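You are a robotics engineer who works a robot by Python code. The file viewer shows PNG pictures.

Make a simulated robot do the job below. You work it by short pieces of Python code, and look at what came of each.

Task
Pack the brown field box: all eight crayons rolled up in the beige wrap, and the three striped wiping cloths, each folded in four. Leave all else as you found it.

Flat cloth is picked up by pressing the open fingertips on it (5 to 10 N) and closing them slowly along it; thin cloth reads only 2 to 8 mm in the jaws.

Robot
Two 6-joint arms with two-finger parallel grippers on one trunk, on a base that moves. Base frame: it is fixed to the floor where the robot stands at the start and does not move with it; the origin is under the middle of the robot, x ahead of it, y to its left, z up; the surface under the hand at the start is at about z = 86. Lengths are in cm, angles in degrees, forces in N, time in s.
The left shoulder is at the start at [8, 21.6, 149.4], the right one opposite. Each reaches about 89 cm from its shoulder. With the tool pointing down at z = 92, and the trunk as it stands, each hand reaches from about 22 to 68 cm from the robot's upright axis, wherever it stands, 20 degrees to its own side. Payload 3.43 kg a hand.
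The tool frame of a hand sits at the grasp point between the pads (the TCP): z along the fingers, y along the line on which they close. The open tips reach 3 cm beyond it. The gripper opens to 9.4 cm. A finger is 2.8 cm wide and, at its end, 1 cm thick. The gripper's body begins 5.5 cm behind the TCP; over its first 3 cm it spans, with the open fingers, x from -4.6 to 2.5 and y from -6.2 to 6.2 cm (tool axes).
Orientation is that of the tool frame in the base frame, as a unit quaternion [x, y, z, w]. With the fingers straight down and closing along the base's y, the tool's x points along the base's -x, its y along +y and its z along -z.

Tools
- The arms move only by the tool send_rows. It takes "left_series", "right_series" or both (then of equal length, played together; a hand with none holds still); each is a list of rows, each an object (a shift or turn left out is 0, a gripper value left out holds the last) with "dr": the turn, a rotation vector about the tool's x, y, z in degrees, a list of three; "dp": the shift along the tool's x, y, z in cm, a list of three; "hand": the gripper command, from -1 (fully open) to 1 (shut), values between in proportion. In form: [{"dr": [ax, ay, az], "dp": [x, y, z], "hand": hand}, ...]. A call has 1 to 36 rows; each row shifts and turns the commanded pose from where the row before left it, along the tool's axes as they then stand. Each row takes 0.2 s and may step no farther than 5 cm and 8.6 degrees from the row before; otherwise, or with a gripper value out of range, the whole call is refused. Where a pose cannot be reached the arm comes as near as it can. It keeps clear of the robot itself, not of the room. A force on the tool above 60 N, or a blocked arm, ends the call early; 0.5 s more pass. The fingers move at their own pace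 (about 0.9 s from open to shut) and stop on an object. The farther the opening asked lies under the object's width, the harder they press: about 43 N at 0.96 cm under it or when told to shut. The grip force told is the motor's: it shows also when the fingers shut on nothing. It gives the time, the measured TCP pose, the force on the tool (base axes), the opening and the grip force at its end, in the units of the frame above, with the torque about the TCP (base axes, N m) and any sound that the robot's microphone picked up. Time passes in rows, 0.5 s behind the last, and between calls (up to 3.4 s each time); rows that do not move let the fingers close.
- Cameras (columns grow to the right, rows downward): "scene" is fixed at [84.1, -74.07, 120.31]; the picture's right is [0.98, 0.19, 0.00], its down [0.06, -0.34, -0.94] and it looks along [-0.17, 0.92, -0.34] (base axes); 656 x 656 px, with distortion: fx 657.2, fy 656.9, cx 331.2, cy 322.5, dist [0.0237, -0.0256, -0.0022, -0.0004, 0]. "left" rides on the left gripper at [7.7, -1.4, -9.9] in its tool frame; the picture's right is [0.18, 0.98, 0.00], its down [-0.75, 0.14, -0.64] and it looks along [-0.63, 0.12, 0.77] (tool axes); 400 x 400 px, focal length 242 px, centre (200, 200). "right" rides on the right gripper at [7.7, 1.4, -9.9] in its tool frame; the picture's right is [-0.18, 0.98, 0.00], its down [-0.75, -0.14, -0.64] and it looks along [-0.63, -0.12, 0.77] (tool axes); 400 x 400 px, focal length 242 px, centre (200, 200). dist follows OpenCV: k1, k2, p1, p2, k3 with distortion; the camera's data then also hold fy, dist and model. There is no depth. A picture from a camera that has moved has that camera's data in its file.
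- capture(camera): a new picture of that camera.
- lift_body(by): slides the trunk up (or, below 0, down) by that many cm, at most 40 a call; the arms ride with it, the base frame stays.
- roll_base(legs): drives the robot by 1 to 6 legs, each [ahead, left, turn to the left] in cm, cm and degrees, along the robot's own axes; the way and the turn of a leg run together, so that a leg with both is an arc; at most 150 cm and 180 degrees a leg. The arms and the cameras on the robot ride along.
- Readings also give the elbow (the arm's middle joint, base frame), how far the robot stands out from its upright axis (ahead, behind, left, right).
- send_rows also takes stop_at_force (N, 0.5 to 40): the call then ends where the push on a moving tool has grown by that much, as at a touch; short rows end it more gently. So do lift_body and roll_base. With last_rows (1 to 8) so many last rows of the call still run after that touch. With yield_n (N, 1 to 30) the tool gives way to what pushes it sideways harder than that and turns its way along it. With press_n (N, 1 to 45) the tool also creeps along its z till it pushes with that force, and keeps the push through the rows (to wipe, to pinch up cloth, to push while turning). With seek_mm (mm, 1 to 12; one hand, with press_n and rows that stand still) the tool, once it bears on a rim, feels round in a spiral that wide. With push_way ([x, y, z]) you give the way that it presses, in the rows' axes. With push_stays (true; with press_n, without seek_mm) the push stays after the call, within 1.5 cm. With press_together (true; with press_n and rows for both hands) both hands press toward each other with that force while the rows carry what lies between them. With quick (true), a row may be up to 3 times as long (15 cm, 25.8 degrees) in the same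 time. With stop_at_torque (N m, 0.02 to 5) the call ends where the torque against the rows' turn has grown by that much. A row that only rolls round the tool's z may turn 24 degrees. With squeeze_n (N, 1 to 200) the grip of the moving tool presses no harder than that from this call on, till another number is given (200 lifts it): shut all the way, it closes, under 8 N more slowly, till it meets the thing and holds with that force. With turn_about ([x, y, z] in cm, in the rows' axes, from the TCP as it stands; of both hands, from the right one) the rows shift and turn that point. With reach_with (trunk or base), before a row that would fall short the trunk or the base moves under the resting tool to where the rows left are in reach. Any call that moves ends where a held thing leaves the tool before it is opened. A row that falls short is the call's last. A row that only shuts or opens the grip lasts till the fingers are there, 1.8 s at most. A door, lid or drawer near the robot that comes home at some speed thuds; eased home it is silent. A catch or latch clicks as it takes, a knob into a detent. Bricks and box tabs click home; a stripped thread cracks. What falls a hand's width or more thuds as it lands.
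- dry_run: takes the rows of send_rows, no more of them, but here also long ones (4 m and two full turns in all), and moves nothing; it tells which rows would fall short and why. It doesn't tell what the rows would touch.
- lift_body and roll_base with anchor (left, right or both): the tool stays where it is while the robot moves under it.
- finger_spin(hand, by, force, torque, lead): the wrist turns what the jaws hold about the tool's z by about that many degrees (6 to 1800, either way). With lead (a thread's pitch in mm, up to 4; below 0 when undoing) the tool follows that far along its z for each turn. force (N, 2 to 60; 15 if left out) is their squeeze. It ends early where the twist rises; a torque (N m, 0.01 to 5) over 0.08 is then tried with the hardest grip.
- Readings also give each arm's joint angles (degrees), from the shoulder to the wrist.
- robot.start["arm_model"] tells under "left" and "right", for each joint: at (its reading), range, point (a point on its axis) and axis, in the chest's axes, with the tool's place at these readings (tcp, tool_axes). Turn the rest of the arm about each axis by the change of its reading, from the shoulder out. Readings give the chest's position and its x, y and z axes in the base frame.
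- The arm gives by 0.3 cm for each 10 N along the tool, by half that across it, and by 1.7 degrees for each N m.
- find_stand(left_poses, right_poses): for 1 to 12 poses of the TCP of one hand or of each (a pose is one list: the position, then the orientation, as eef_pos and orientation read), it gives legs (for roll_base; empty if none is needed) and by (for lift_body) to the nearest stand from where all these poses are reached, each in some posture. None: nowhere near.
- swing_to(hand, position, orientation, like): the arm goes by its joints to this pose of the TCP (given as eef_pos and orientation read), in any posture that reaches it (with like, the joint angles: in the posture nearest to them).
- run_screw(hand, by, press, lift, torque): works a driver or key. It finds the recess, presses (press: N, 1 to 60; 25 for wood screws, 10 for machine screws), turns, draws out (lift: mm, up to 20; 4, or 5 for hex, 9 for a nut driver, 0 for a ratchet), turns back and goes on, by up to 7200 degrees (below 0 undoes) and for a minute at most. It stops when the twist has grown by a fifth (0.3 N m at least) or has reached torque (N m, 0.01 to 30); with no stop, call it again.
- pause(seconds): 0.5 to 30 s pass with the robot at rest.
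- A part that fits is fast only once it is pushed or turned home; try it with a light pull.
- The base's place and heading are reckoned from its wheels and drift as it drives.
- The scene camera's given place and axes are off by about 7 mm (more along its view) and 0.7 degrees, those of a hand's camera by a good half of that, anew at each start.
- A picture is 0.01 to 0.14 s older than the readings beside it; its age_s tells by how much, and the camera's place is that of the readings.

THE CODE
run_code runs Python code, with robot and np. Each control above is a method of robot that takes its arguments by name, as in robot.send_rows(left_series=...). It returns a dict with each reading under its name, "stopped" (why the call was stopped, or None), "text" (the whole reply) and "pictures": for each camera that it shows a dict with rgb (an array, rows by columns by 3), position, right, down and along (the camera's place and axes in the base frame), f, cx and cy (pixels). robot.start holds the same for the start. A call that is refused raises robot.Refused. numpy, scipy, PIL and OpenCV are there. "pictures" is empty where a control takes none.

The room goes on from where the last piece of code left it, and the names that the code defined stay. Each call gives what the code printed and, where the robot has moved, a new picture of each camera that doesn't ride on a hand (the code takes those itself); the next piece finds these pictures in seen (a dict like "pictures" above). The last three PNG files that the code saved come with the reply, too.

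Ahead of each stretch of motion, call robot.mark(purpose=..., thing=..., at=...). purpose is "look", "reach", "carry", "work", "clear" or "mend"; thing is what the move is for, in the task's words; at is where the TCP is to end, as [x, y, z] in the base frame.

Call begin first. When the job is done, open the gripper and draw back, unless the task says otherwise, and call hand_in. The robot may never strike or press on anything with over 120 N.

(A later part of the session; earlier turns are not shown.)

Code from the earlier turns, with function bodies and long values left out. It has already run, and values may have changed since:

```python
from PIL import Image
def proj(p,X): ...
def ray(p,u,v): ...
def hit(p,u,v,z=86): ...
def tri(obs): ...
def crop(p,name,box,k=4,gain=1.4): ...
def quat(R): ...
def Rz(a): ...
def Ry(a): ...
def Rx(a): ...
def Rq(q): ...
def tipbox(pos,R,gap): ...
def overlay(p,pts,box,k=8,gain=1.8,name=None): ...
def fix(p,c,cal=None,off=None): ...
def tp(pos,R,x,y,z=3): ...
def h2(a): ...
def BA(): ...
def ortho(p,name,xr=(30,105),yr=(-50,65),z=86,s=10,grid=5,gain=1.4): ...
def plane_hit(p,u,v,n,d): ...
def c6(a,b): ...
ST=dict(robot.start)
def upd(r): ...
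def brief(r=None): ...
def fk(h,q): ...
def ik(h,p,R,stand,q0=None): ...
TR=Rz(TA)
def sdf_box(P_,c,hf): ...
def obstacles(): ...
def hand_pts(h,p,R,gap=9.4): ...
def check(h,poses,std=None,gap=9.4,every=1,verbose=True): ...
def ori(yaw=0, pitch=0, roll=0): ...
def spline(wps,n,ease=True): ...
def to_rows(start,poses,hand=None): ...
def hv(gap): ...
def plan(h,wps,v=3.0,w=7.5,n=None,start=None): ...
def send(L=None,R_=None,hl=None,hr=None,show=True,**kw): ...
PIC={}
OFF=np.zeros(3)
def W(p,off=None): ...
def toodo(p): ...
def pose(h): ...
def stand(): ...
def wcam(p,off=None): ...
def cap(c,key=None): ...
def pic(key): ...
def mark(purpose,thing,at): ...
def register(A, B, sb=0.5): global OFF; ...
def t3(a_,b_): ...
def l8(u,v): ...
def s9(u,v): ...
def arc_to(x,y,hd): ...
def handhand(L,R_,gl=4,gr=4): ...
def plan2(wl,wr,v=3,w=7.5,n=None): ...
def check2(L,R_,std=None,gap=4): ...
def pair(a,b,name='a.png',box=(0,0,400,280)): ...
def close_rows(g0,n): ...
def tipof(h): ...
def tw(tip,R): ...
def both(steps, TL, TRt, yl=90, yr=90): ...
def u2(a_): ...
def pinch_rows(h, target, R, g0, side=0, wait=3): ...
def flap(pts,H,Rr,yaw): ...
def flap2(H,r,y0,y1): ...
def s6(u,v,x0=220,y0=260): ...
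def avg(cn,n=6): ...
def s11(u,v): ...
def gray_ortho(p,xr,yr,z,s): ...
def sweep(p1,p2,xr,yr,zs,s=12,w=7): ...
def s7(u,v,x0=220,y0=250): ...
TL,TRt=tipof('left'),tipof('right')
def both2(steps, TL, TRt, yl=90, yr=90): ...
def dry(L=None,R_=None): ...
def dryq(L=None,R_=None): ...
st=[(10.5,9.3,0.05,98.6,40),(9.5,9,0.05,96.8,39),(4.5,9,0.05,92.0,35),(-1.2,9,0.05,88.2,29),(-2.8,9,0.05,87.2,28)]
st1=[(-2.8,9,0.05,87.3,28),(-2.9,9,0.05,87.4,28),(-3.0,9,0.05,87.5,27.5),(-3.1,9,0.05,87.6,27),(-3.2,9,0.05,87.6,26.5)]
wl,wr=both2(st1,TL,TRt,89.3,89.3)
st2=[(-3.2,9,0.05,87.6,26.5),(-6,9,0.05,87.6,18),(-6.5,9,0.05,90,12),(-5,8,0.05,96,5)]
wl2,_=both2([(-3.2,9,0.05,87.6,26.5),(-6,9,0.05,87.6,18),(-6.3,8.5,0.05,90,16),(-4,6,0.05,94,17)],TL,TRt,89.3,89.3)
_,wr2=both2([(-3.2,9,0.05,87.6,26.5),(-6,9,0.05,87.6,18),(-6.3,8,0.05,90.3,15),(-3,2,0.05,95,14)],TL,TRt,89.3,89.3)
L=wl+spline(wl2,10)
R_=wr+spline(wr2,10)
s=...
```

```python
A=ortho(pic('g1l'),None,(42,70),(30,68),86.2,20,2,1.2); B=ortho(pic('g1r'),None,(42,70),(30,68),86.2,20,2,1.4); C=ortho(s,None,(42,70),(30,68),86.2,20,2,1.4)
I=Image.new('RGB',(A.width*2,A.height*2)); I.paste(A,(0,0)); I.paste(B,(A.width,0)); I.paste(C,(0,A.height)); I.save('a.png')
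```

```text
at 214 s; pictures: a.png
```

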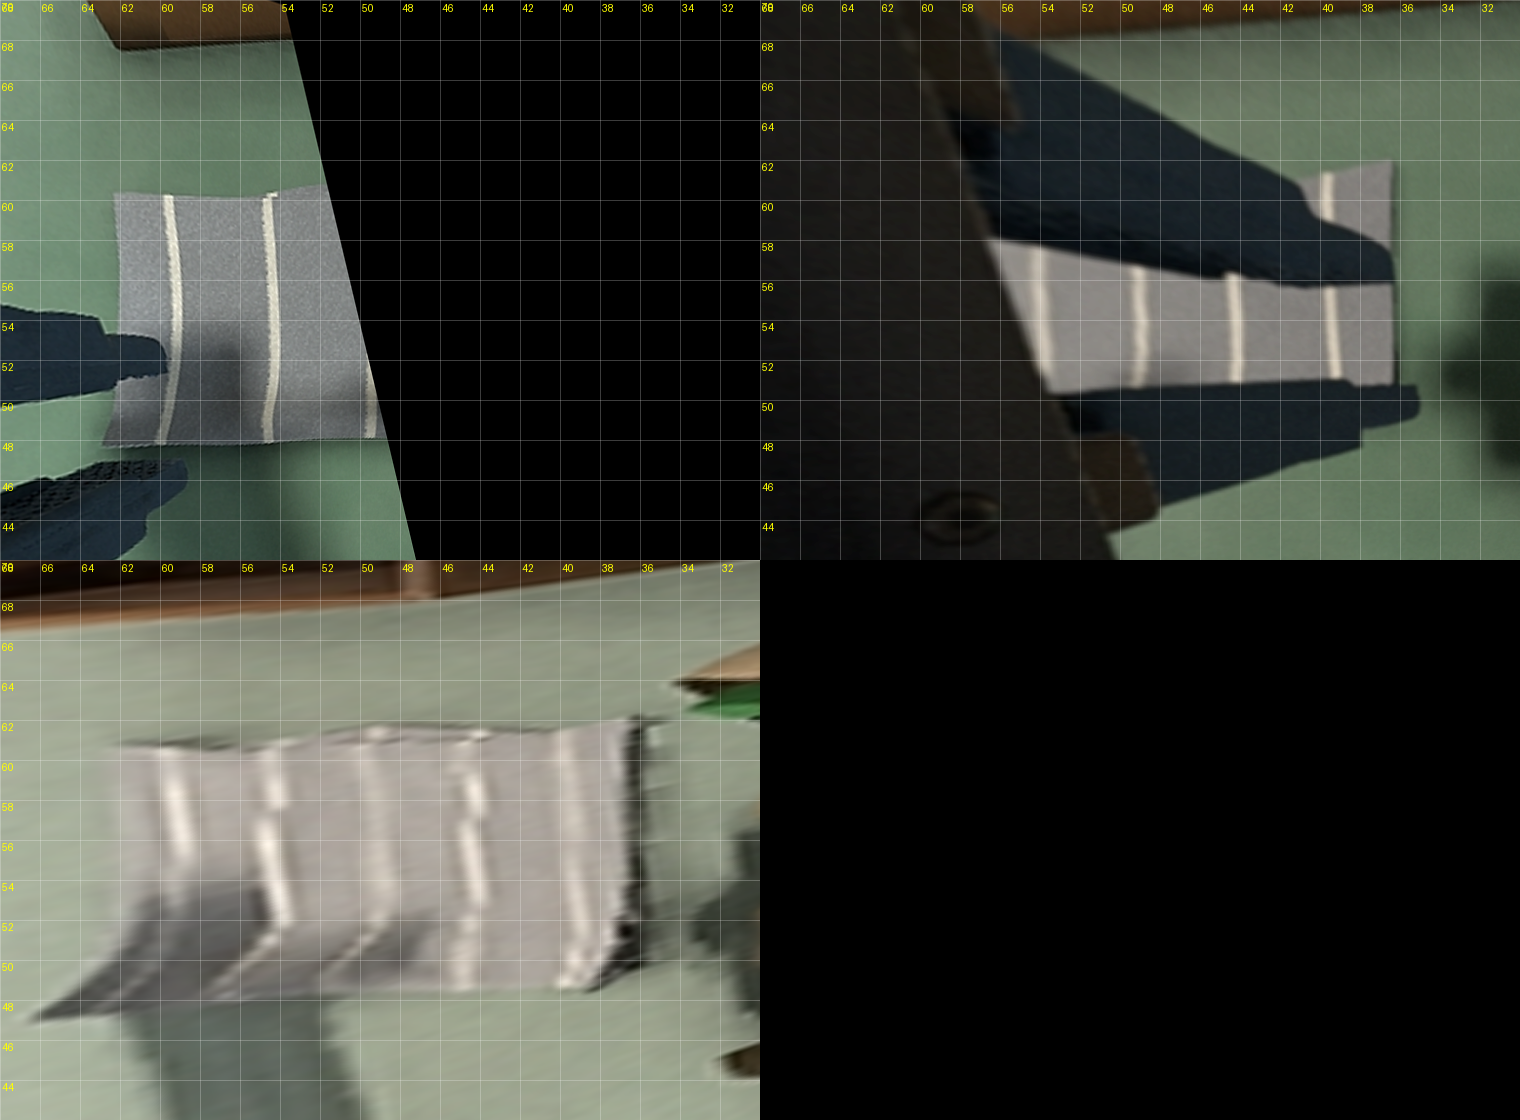

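```python
Cg=np.array([54.8,49.25,86.22]); Rg=ori(-0.5,0)
wl=[tw([52.5,52,93],ori(40,9)),tw(Cg+[0,0,2.8],ori(2,0)),tw(Cg+[0,0,.6],Rg)]
wr=[tw([55,16,97],ori(88,12))]
L,R_=plan2(wl,wr,v=2.5,w=8)
check2(L,R_,gap=4.2)
if dry(L,R_):
    mark('reach','grey cloth',L[-1][0]); send(L,R_,hl=hv(4.2),hr=hv(2.6))
    l=cap('left','g2l'); r_=cap('right','g2r'); pair(l,r_,'b.png',(0,0,400,400))
    s=avg('scene',4); crop(s,'a.png',(150,170,480,370),4,1.4)
```

```text
left ik err 0.0 {'table': np.float64(2.4)} qmin [   7.   -1.   98.   -0. -115.   -6.] qmax [  23.   12.  125.    6. -109.   67.]
right ik err 0.62 {} qmin [ -44.   11.  105.  -10. -115.  -69.] qmax [ -22.   17.  117.   -5. -111.  -51.]
rows 16 hand-hand 9.8
right hand would fall short: row 12, 16 (row 12: joint 5 at its end (1 is at the shoulder); short by 1.2 cm and 1.0 degrees; the last pose is in reach with the trunk moved by 5.0 cm; with reach_with the robot looks for a place from which the rows are in reach)
at 214 s; pictures: scene
```

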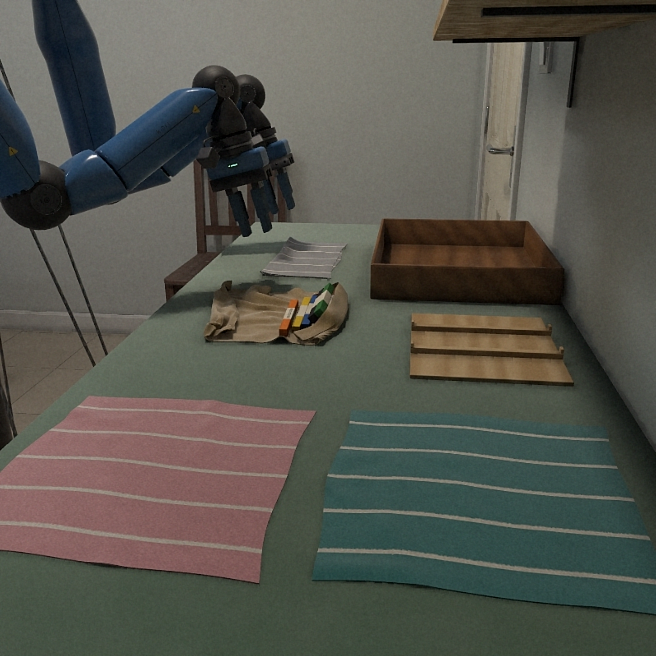

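```python
wl=[tw([53,52,92],ori(40,11)),tw(Cg+[0,0,2.5],ori(2,2.5)),tw(Cg+[0,0,.6],Rg)]
wr=[tw([59,20,97],ori(88,18))]
L,R_=plan2(wl,wr,v=2.5,w=8)
check2(L,R_,gap=4.2)
if dry(L,R_):
    mark('reach','grey cloth',L[-1][0]); send(L,R_,hl=hv(4.2),hr=hv(2.6))
    l=cap('left','g2l'); r_=cap('right','g2r'); pair(l,r_,'b.png',(0,0,400,400))
    s=avg('scene',4); crop(s,'a.png',(150,170,480,370),4,1.4)
```

```text
left ik err 0.0 {'table': np.float64(2.4)} qmin [   7.   -1.   98.   -0. -112.   -6.] qmax [  23.   11.  125.    6. -109.   67.]
right ik err 0.0 {} qmin [ -44.   16.  105.  -10. -111.  -67.] qmax [ -26.   17.  109.   -8. -109.  -51.]
rows 16 hand-hand 9.6
t 217.8 stopped None base [6.43, 20.57, 2.3] chest z 137.83
  left [55.09, 49.07, 89.93] ypr [ 2.6 -0.5 -0.2] F [-3.1, -1.1, -0.3] gap 4.15 grip 0.0 q [6.8, 11.3, 0.0, 98.8, 0.2, -109.7, -6.2]
  right [58.21, 19.76, 99.88] ypr [ 91.5  -0.7 -18. ] F [0.0, 0.0, -0.1] gap 2.64 grip 0.0 q [-26.3, 16.1, 0.0, 109.3, -7.9, -108.7, -66.6]
  >> ["left joints allow a turn about the tool's z of: [160.0, -170.0]", "right joints allow a turn about the tool's z of: [230.0, -100.0]"]
at 218 s; pictures: scene, b.png, a.png
```

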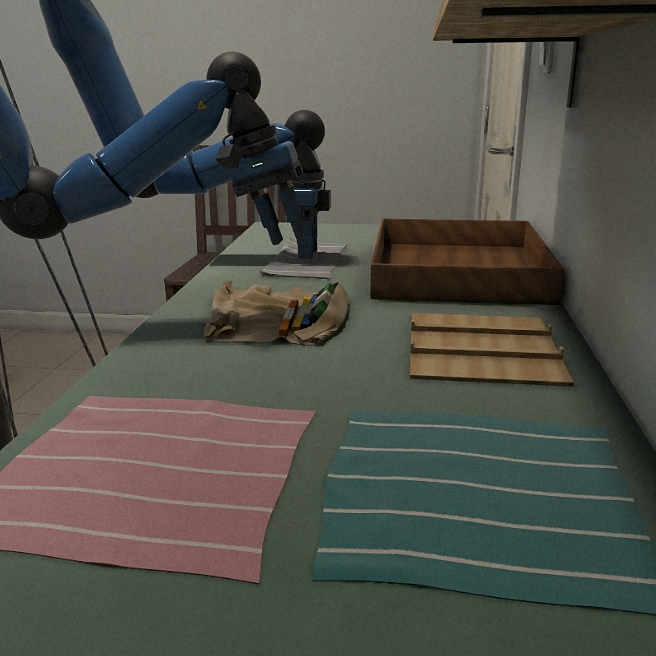

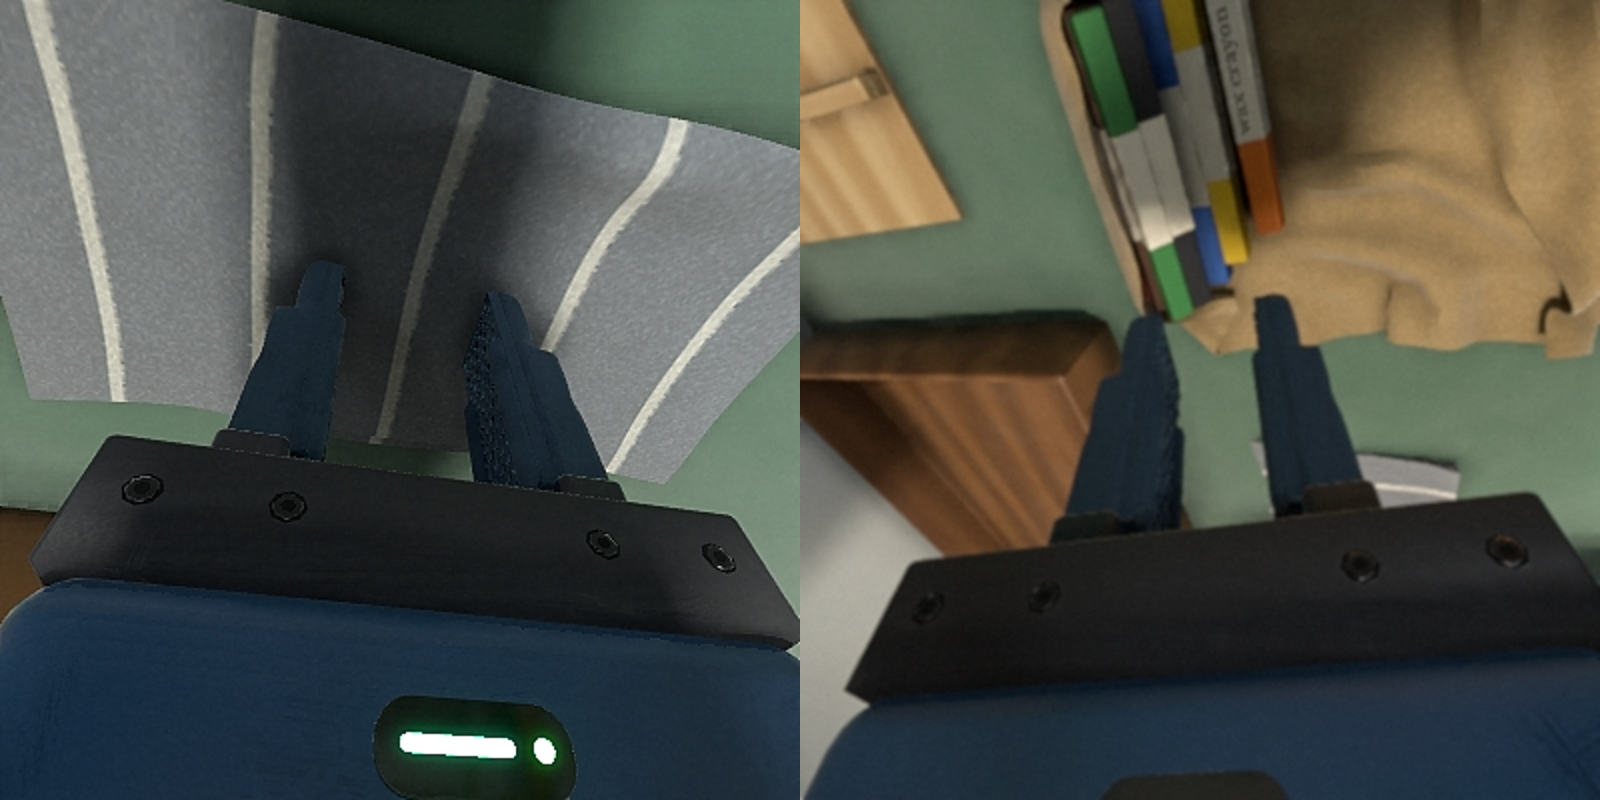

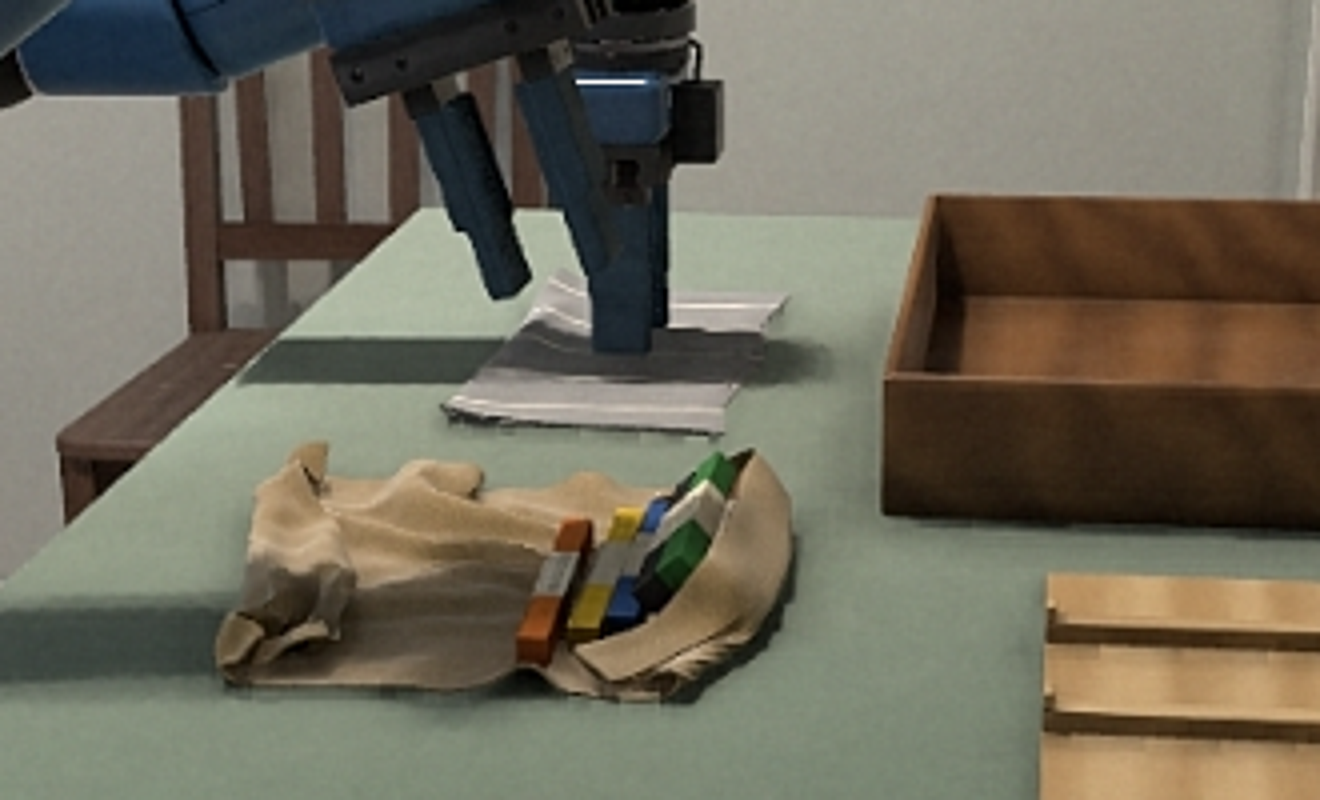

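```python
tgt=Cg+[0,0,3.1]
mark('reach','grey cloth',tgt)
rows=pinch_rows('left',tgt,Rg,4.2,0,3)
r=upd(robot.send_rows(left_series=rows,press_n=9)); brief(r)
l=cap('left','g3l'); crop(l,'b.png',(0,0,400,280),3,1.4)
s=avg('scene',4); crop(s,'a.png',(230,200,380,300),8,1.4)
```

```text
t 222.5 stopped None base [6.43, 20.57, 2.3] chest z 137.83
  left [55.17, 49.01, 89.19] ypr [2.7 0.1 0.1] F [-2.8, -1.5, 8.7] gap 0.22 grip 23.1 q [6.6, 11.5, 0.0, 97.0, -0.1, -108.7, -5.9]
  right [58.11, 19.72, 99.92] ypr [ 91.4  -0.7 -18.2] F [0.4, -0.9, -0.8] gap 2.64 grip 0.1 q [-26.3, 16.1, 0.0, 109.2, -7.9, -108.7, -66.6]
  >> ["left joints allow a turn about the tool's z of: [160.0, -170.0]"]
at 223 s; pictures: scene, b.png, a.png
```

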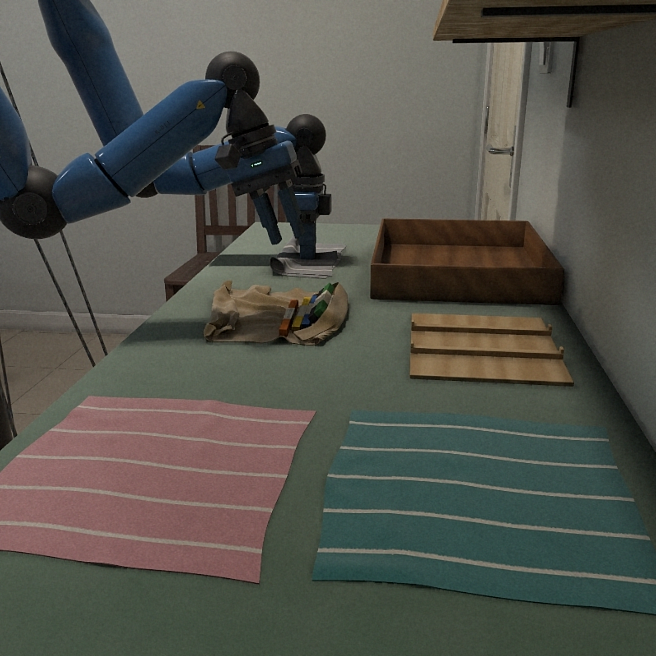

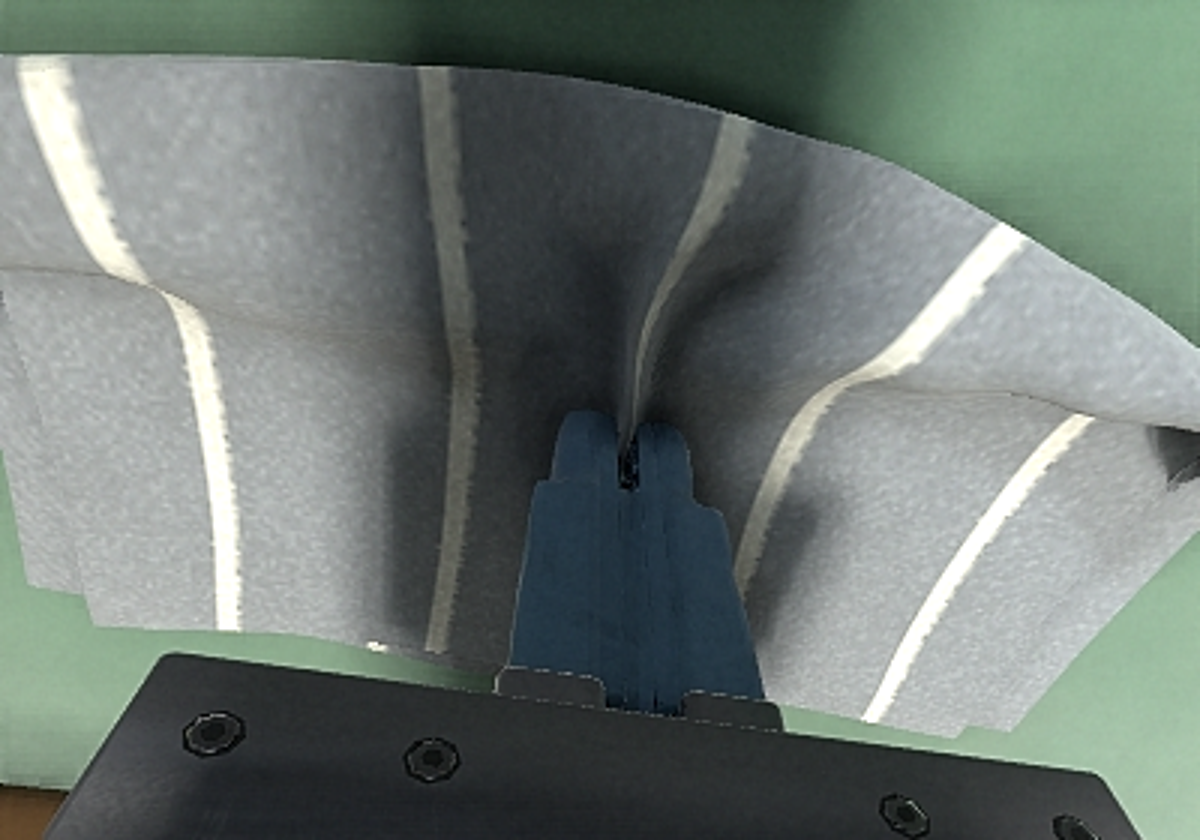

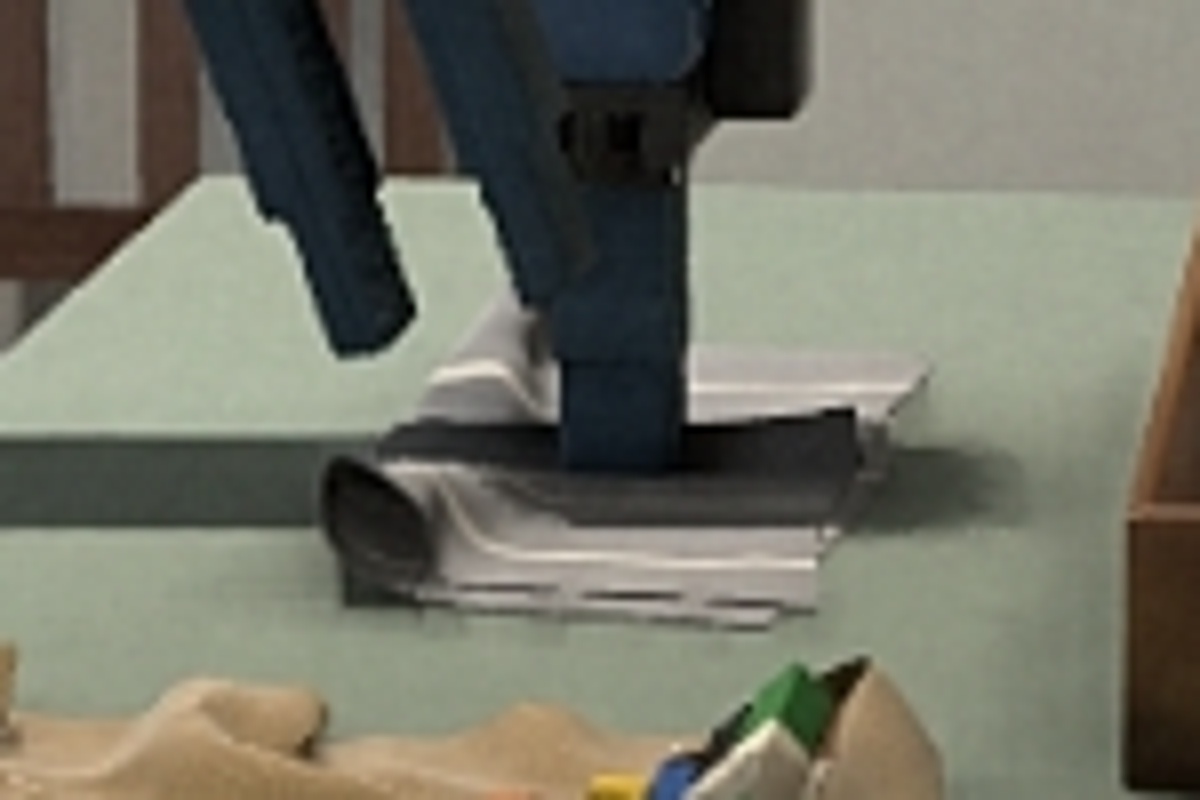

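```python
la=avg('left',6); PIC['g3la']=PIC['g3l']
A=ortho(la,None,(44,66),(33,66),86.2,36,2,1.3); A.save('a.png')
crop(la,'b.png',(0,150,400,260),4,1.6)
sa=avg('scene',8); crop(sa,'c.png',(260,230,360,285),14,1.5)
```

```text
at 223 s; pictures: a.png, b.png, c.png
```

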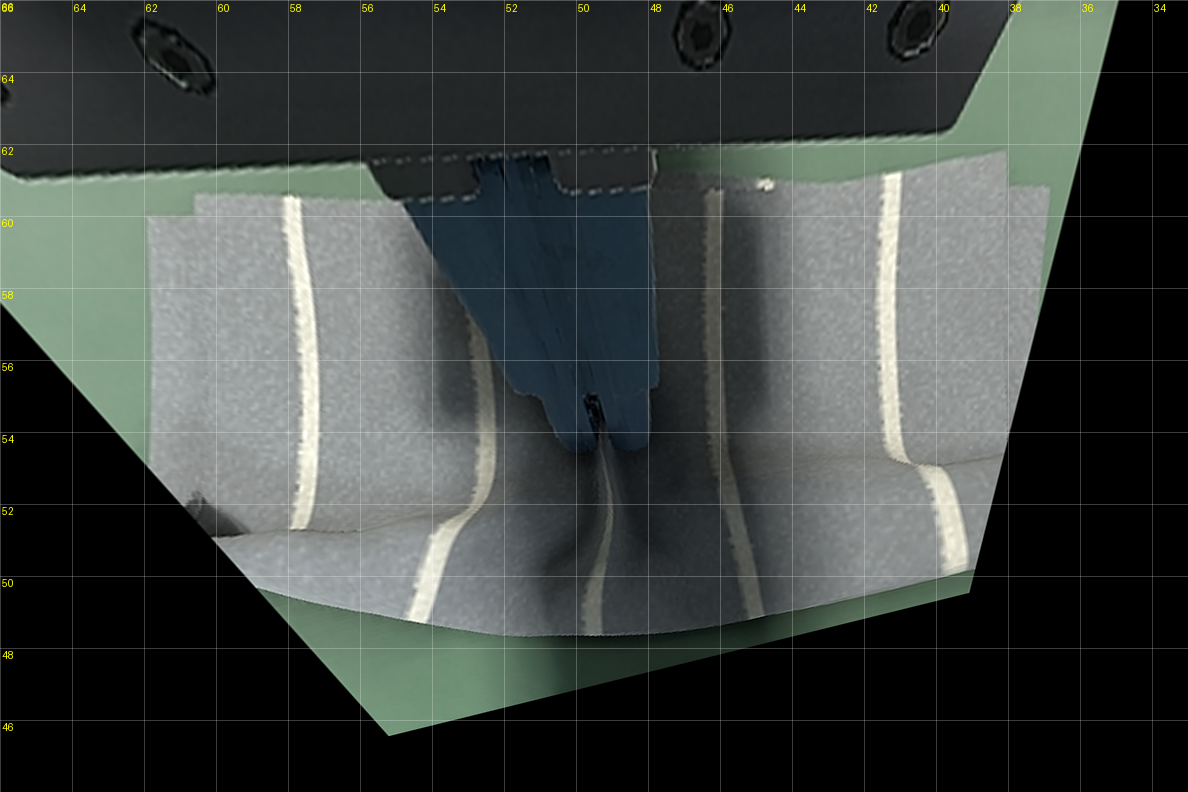

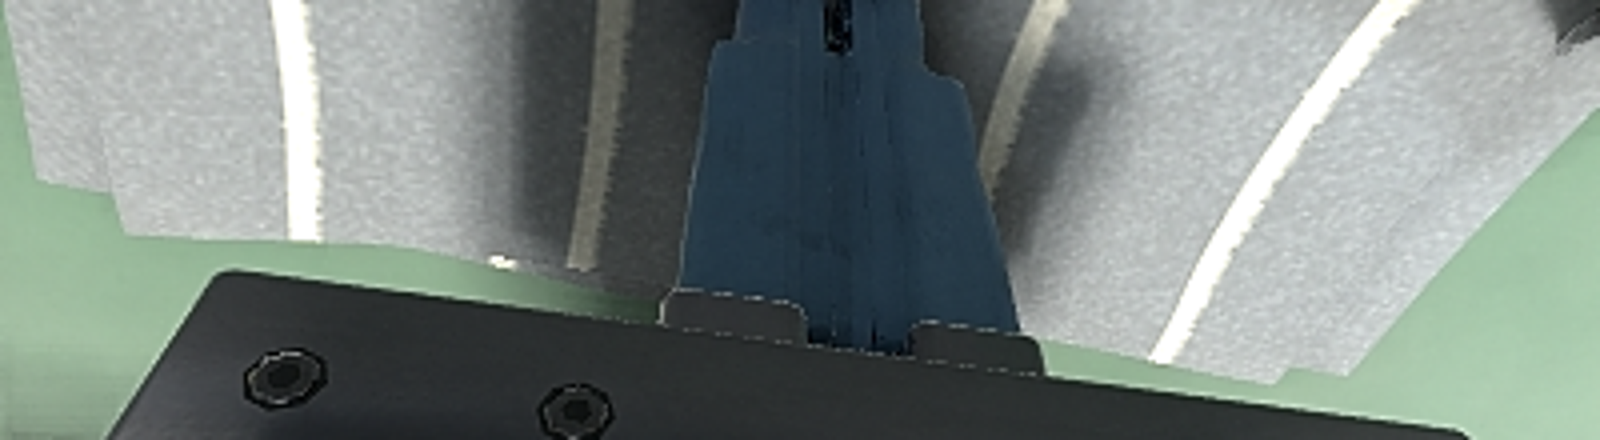

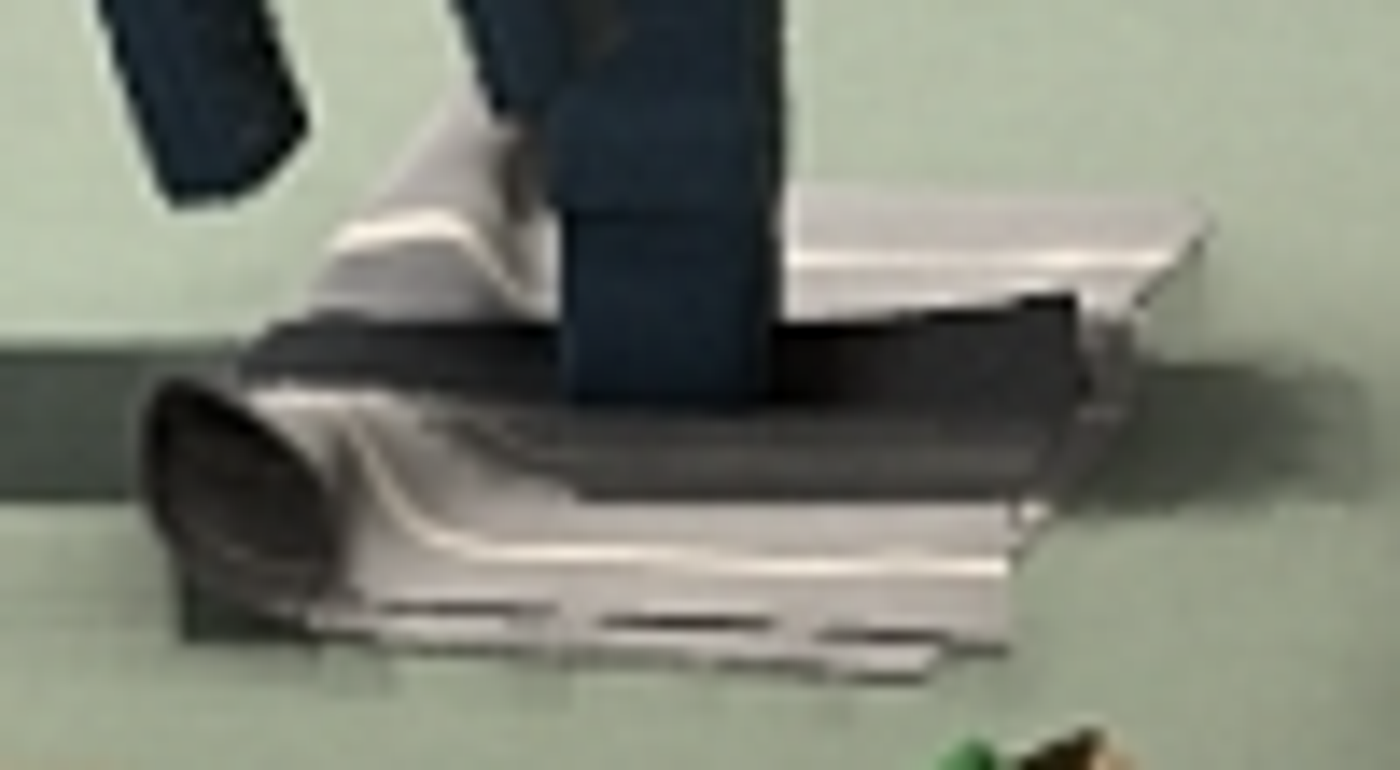

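```python
t0=tipof('left')
L1=plan('left',[tw(t0+TR@[-.4,0,.9],Rg),tw(t0+TR@[-2.1,0,.9],Rg)],n=5)
hold=[(L1[-1][0]+[0,0,.03*i],Rg) for i in (1,2,3)]
L2=spline([hold[-1],tw(t0+TR@[-2.3,0,3.2],Rg),tw(t0+TR@[-5.5,0,4.2],ori(-.5,8))],6)
L=L1+hold+L2; H=[None]*5+[hv(3.0)]*3+[hv(3.6)]*6
check('left',L,gap=4)
if dry(L):
    mark('mend','grey cloth',L[-1][0]); send(L,hl=H)
    la=avg('left',4); cap('left','g4l'); crop(la,'b.png',(0,0,400,280),3,1.4)
    ortho(la,'a.png',(42,66),(33,66),86.2,36,2,1.3)
    sa=avg('scene',6); crop(sa,'c.png',(250,225,360,285),12,1.5)
```

```text
left ik err 0.03 {'table': np.float64(2.2)} qmin [   7.    0.   98.   -0. -115.   -7.] qmax [   8.   12.  119.    1. -109.   -6.]
t 226.2 stopped None base [6.43, 20.57, 2.3] chest z 137.83
  left [49.16, 48.66, 92.96] ypr [ 3.2 -8.   0.1] F [-1.3, -0.4, 0.0] gap 3.62 grip 0.2 q [8.0, -0.4, 0.0, 118.5, 1.0, -110.2, -6.5]
  right [58.19, 19.77, 99.89] ypr [ 91.3  -0.7 -18. ] F [0.4, -1.3, -1.1] gap 2.64 grip 0.0 q [-26.3, 16.1, 0.0, 109.3, -7.9, -108.7, -66.6]
  >> ["left joints allow a turn about the tool's z of: [160.0, -170.0]"]
at 226 s; pictures: scene, b.png, a.png, c.png
```

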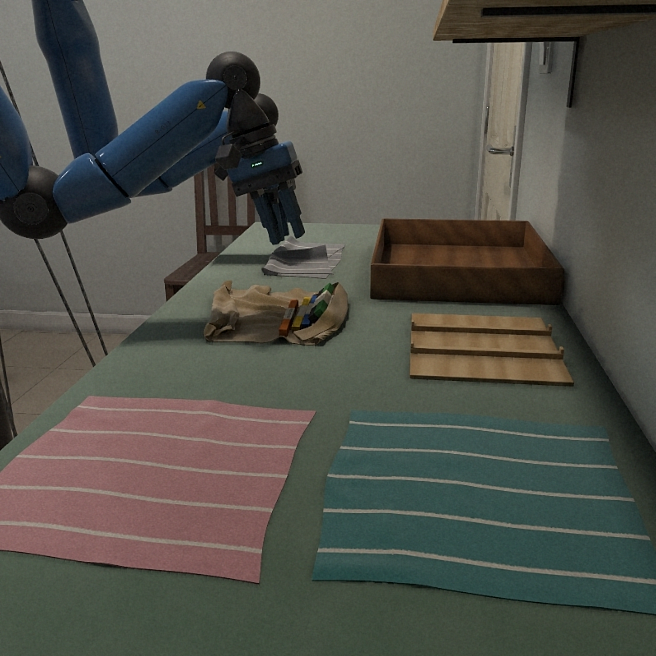

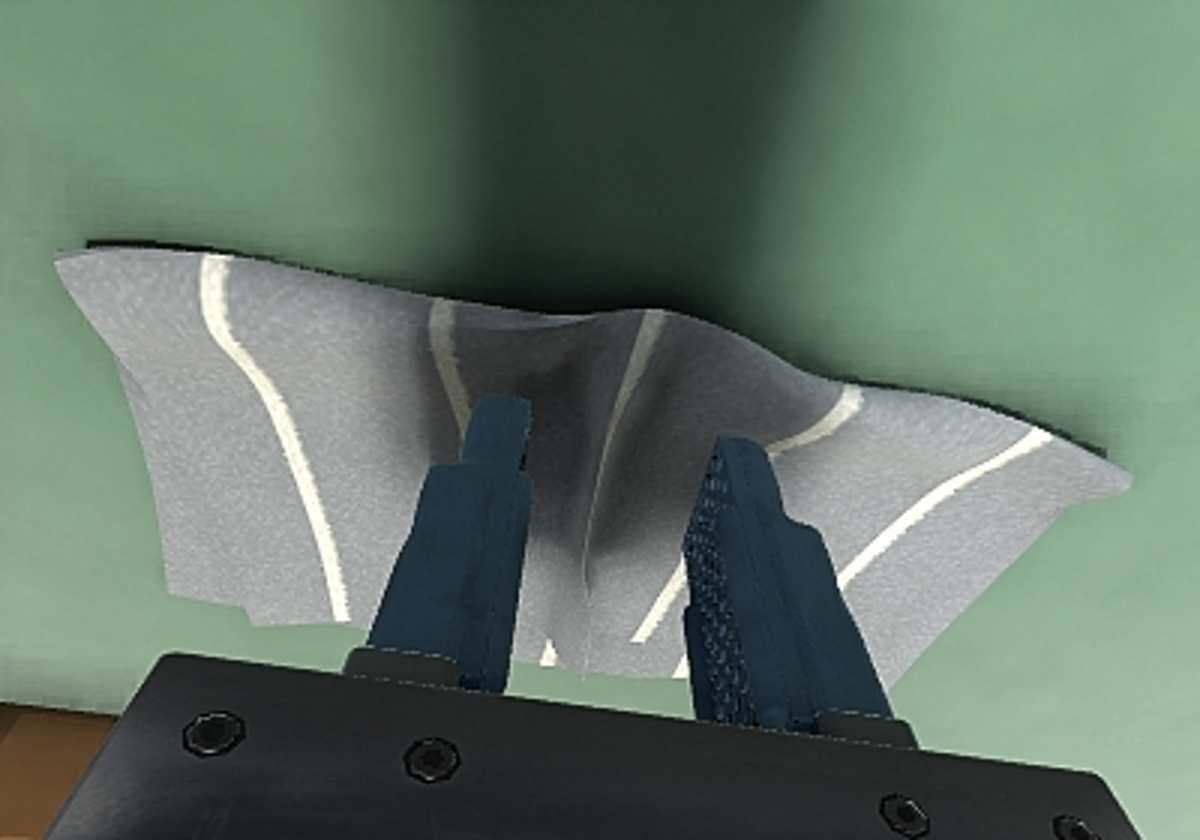

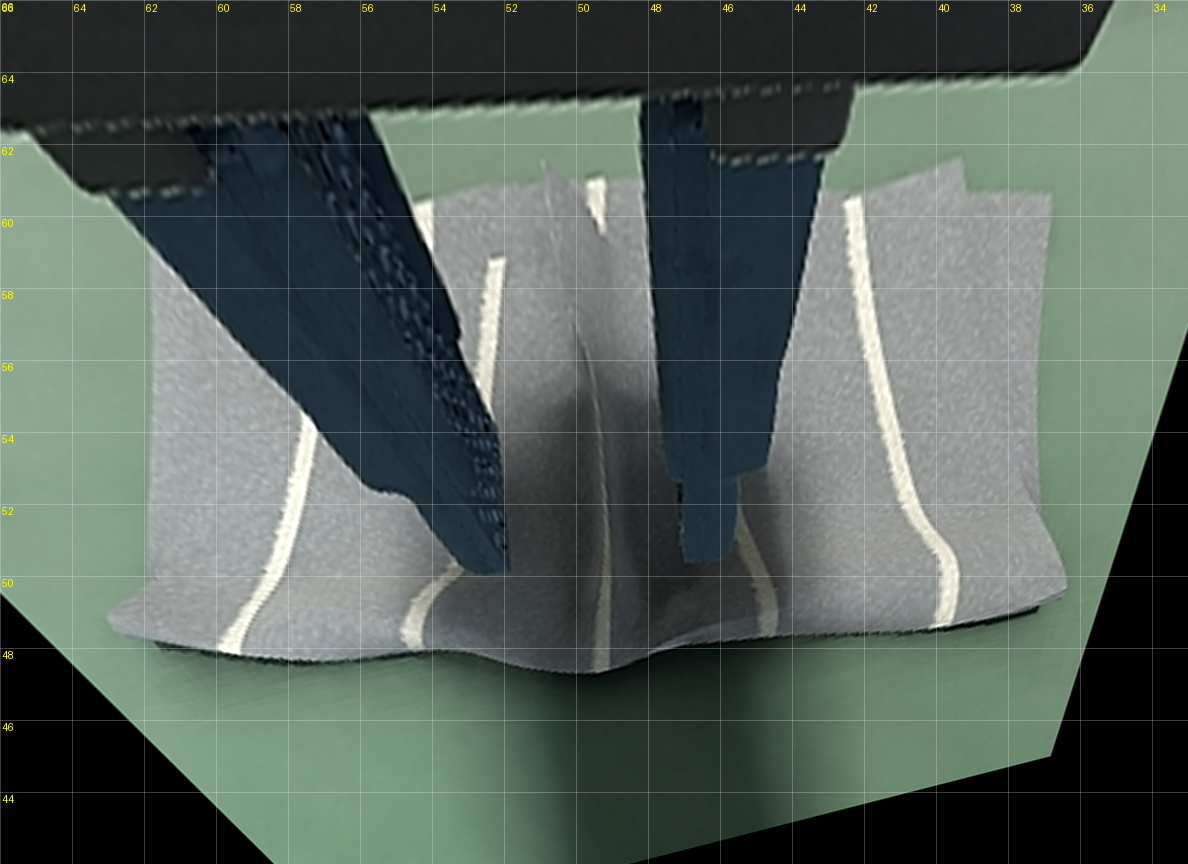

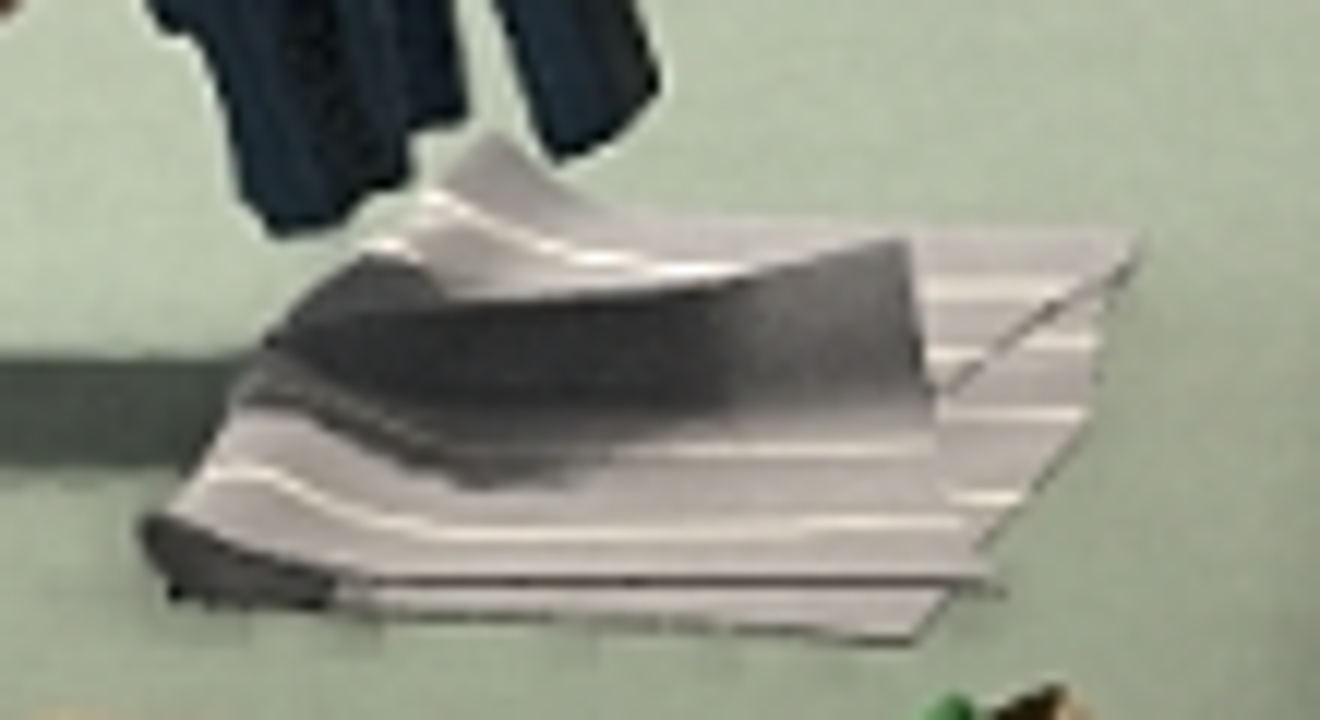

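```python
leg=arc_to(5.2,37.0,stand()[2]); print(leg)
pr,Rr=pose('right'); d=np.array([5.2-stand()[0],37-stand()[1],0])
print(handhand([pose('left')]*5,[(pr+d*t,Rr) for t in np.linspace(0,1,5)],3.6,2.6))
std=(5.2,37.0,stand()[2],stand()[3])
Rfar=ori(180,-6); Rnear=ori(-.5,8)
check('right',[tw([60.9,49.4,86.2],Rfar)],std,4); check('left',[tw([49.5,49.3,86.4],Rnear)],std,4)
print(handhand([tw([49.5,49.3,86.4],Rnear)],[tw([60.9,49.4,86.2],Rfar)],.3,4))
def armpts(h,p,R,std):
    q,e,pts=ik(h,p,R,std,ST[h+'_joint angles'])
    a,r=hand_pts(h,np.array(p),R,3)
    seg=[pts[1]+(pts[3]-pts[1])*t for t in np.linspace(0,1,8)]+[pts[3]+(pts[5]-pts[3])*t for t in np.linspace(0,1,12)]
    return np.r_[a,seg],np.r_[r,[6]*8,np.linspace(5.5,4.3,12)],q,e
def armarm(pl,pr,std=None):
    std=std or stand(); a1,r1,q1,e1=armpts('left',*pl,std); a2,r2,q2,e2=armpts('right',*pr,std)
    return round((np.linalg.norm(a1[:,None]-a2[None],axis=2)-r1[:,None]-r2[None]).min(),1)
for pn,pf in [(8,-6),(14,-6),(20,-6),(20,0),(30,0)]:
    print(pn,pf,armarm(tw([49.5,49.3,86.4],ori(0,pn)),tw([60.9,49.4,86.2],ori(180,pf)),std))
```

```text
[-0.39, 16.3, 0.0]
3.2
right ik err 0.0 {'table': np.float64(1.6)} qmin [ -32.   45.   42.    3.  -92. -149.] qmax [ -32.   45.   42.    3.  -92. -149.]
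left ik err 0.0 {'table': np.float64(1.7)} qmin [ -19.    1.  110.   -3. -104.   18.] qmax [ -19.    1.  110.   -3. -104.   18.]
4.3
8 -6 0.4
14 -6 1.8
20 -6 3.2
20 0 1.9
30 0 4.2
at 226 s; pictures: none, as the robot has not moved
```

```python
mark('reach','grey cloth',pose('left')[0])
r=upd(robot.roll_base(legs=[leg],anchor='left')); brief(r); print(stand(),tipof('left'),tipof('right'))
la=avg('left',4); cap('left','g5l'); ra=avg('right',4); cap('right','g5r'); pair(la,ra,'b.png',(0,0,400,400))
ortho(la,'a.png',(42,66),(33,66),86.2,36,2,1.3)
```

```text
t 230.1 stopped None base [5.43, 36.68, 2.1] chest z 137.83
  left [49.42, 48.12, 92.89] ypr [ 2.9 -8.   0.1] F [-1.0, -2.4, 0.7] gap 3.62 grip 0.1 q [-19.3, 2.7, 0.0, 114.8, -3.0, -110.1, 19.2]
  right [57.4, 35.42, 99.87] ypr [ 91.2  -0.7 -18. ] F [0.8, -1.0, -1.2] gap 2.64 grip 0.0 q [-26.3, 16.1, 0.0, 109.3, -7.9, -108.7, -66.6]
(np.float64(5.431623032749395), np.float64(36.56247188789129), np.float64(2.207801848451756), np.float64(137.82999999999998)) [49.53244966 48.2981801  89.91946747] [58.09313519 35.67410395 97.01683167]
at 230 s; pictures: scene, b.png, a.png
```

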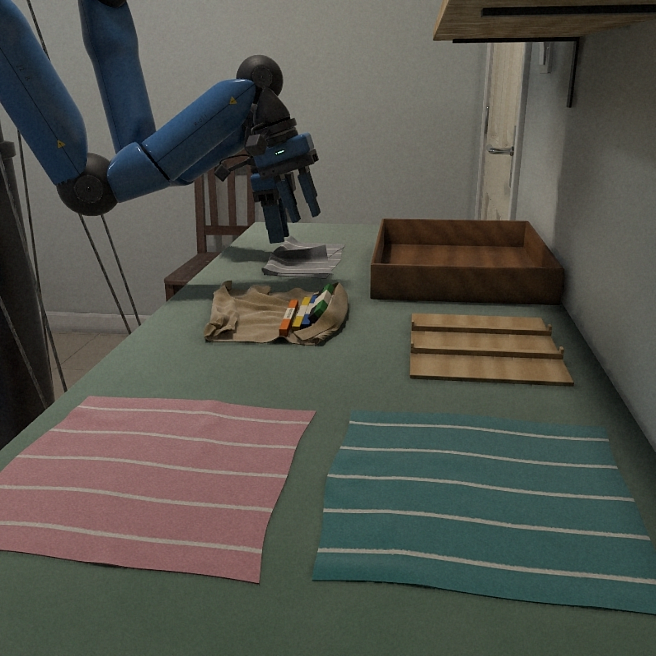

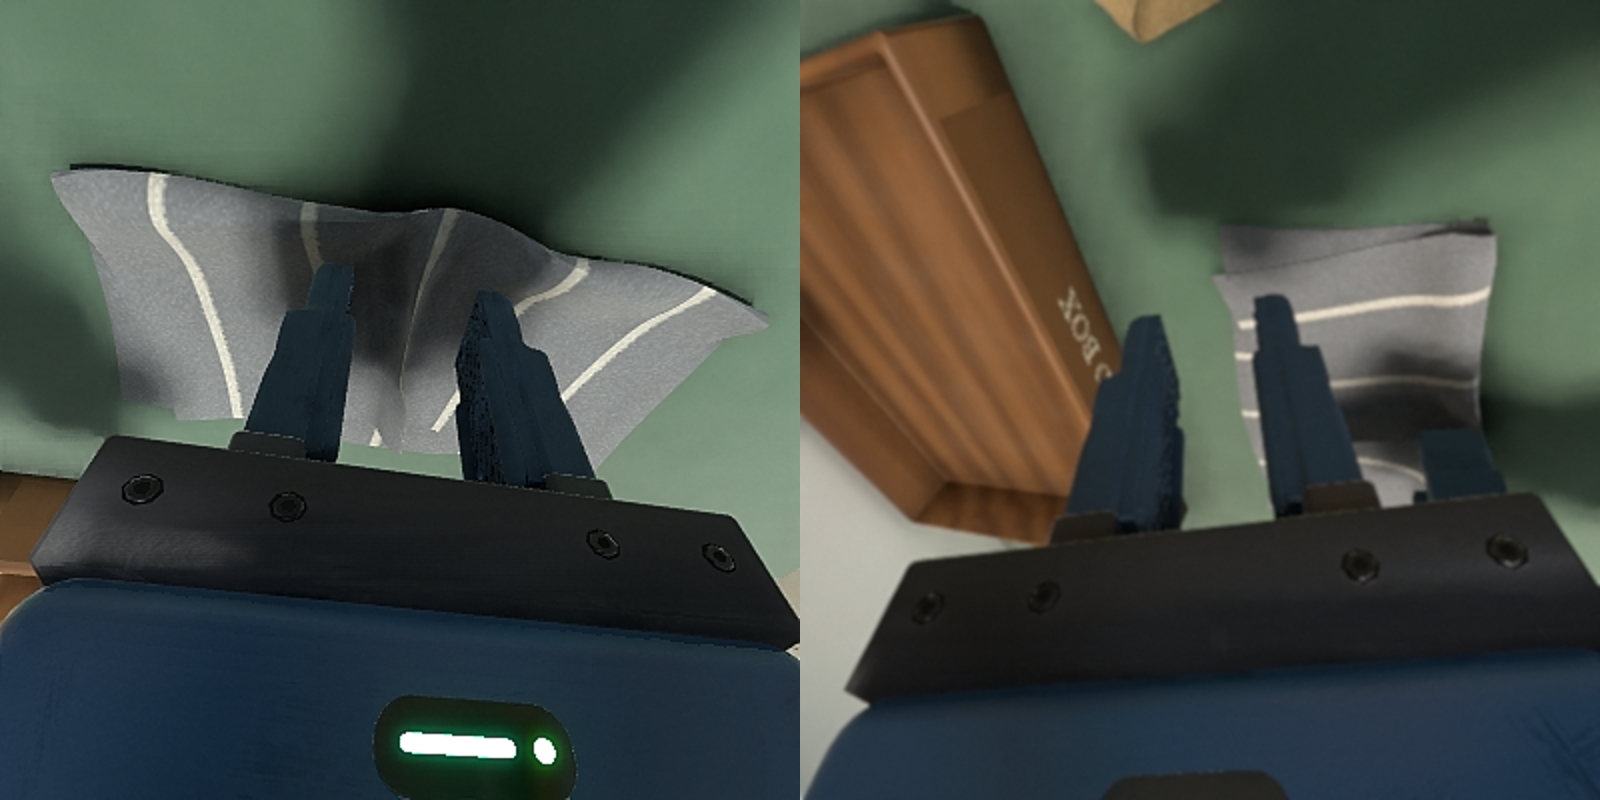

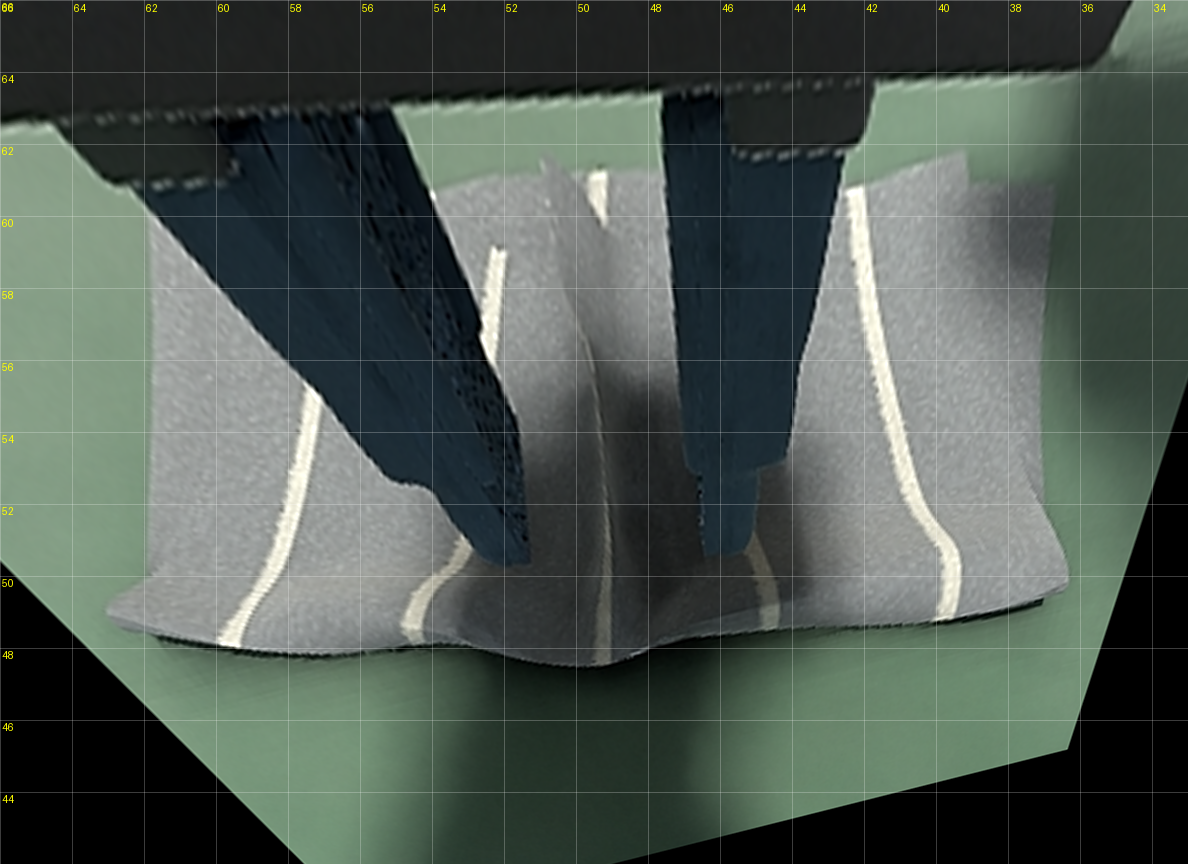

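```python
OFF=np.array(OFF)+[-.2,0,0]
Tn=np.array([49.1,49.3,86.42]); Rn=ori(-1,7)
L=plan('left',[tw(Tn+[0,-.1,2],Rn),tw(Tn+[0,0,.6],Rn)],n=4)
mark('reach','grey cloth',tw(Tn,Rn)[0]); send(L,hl=hv(4.0),show=False)
rows=pinch_rows('left',tw(Tn+[0,0,.1],Rn)[0],Rn,4.0,0,3)
r=upd(robot.send_rows(left_series=rows,press_n=7)); brief(r)
la=avg('left',4); ra=avg('right',4); pair(la,ra,'b.png',(0,0,400,400))
sa=avg('scene',6); crop(sa,'c.png',(250,225,360,285),12,1.5)
```

```text
t 236.7 stopped None base [5.43, 36.69, 2.1] chest z 137.83
  left [49.32, 49.13, 89.34] ypr [ 2.4 -7.   0.2] F [0.3, -0.7, 5.5] gap 0.55 grip 16.0 q [-17.7, 1.0, 0.0, 110.2, -2.5, -104.6, 17.5]
  right [57.36, 35.49, 99.88] ypr [ 91.2  -0.7 -18. ] F [1.0, -1.1, -1.7] gap 2.64 grip 0.1 q [-26.3, 16.1, 0.0, 109.2, -7.9, -108.7, -66.6]
  >> ["left joints allow a turn about the tool's z of: [190.0, -150.0]"]
at 237 s; pictures: scene, b.png, c.png
```

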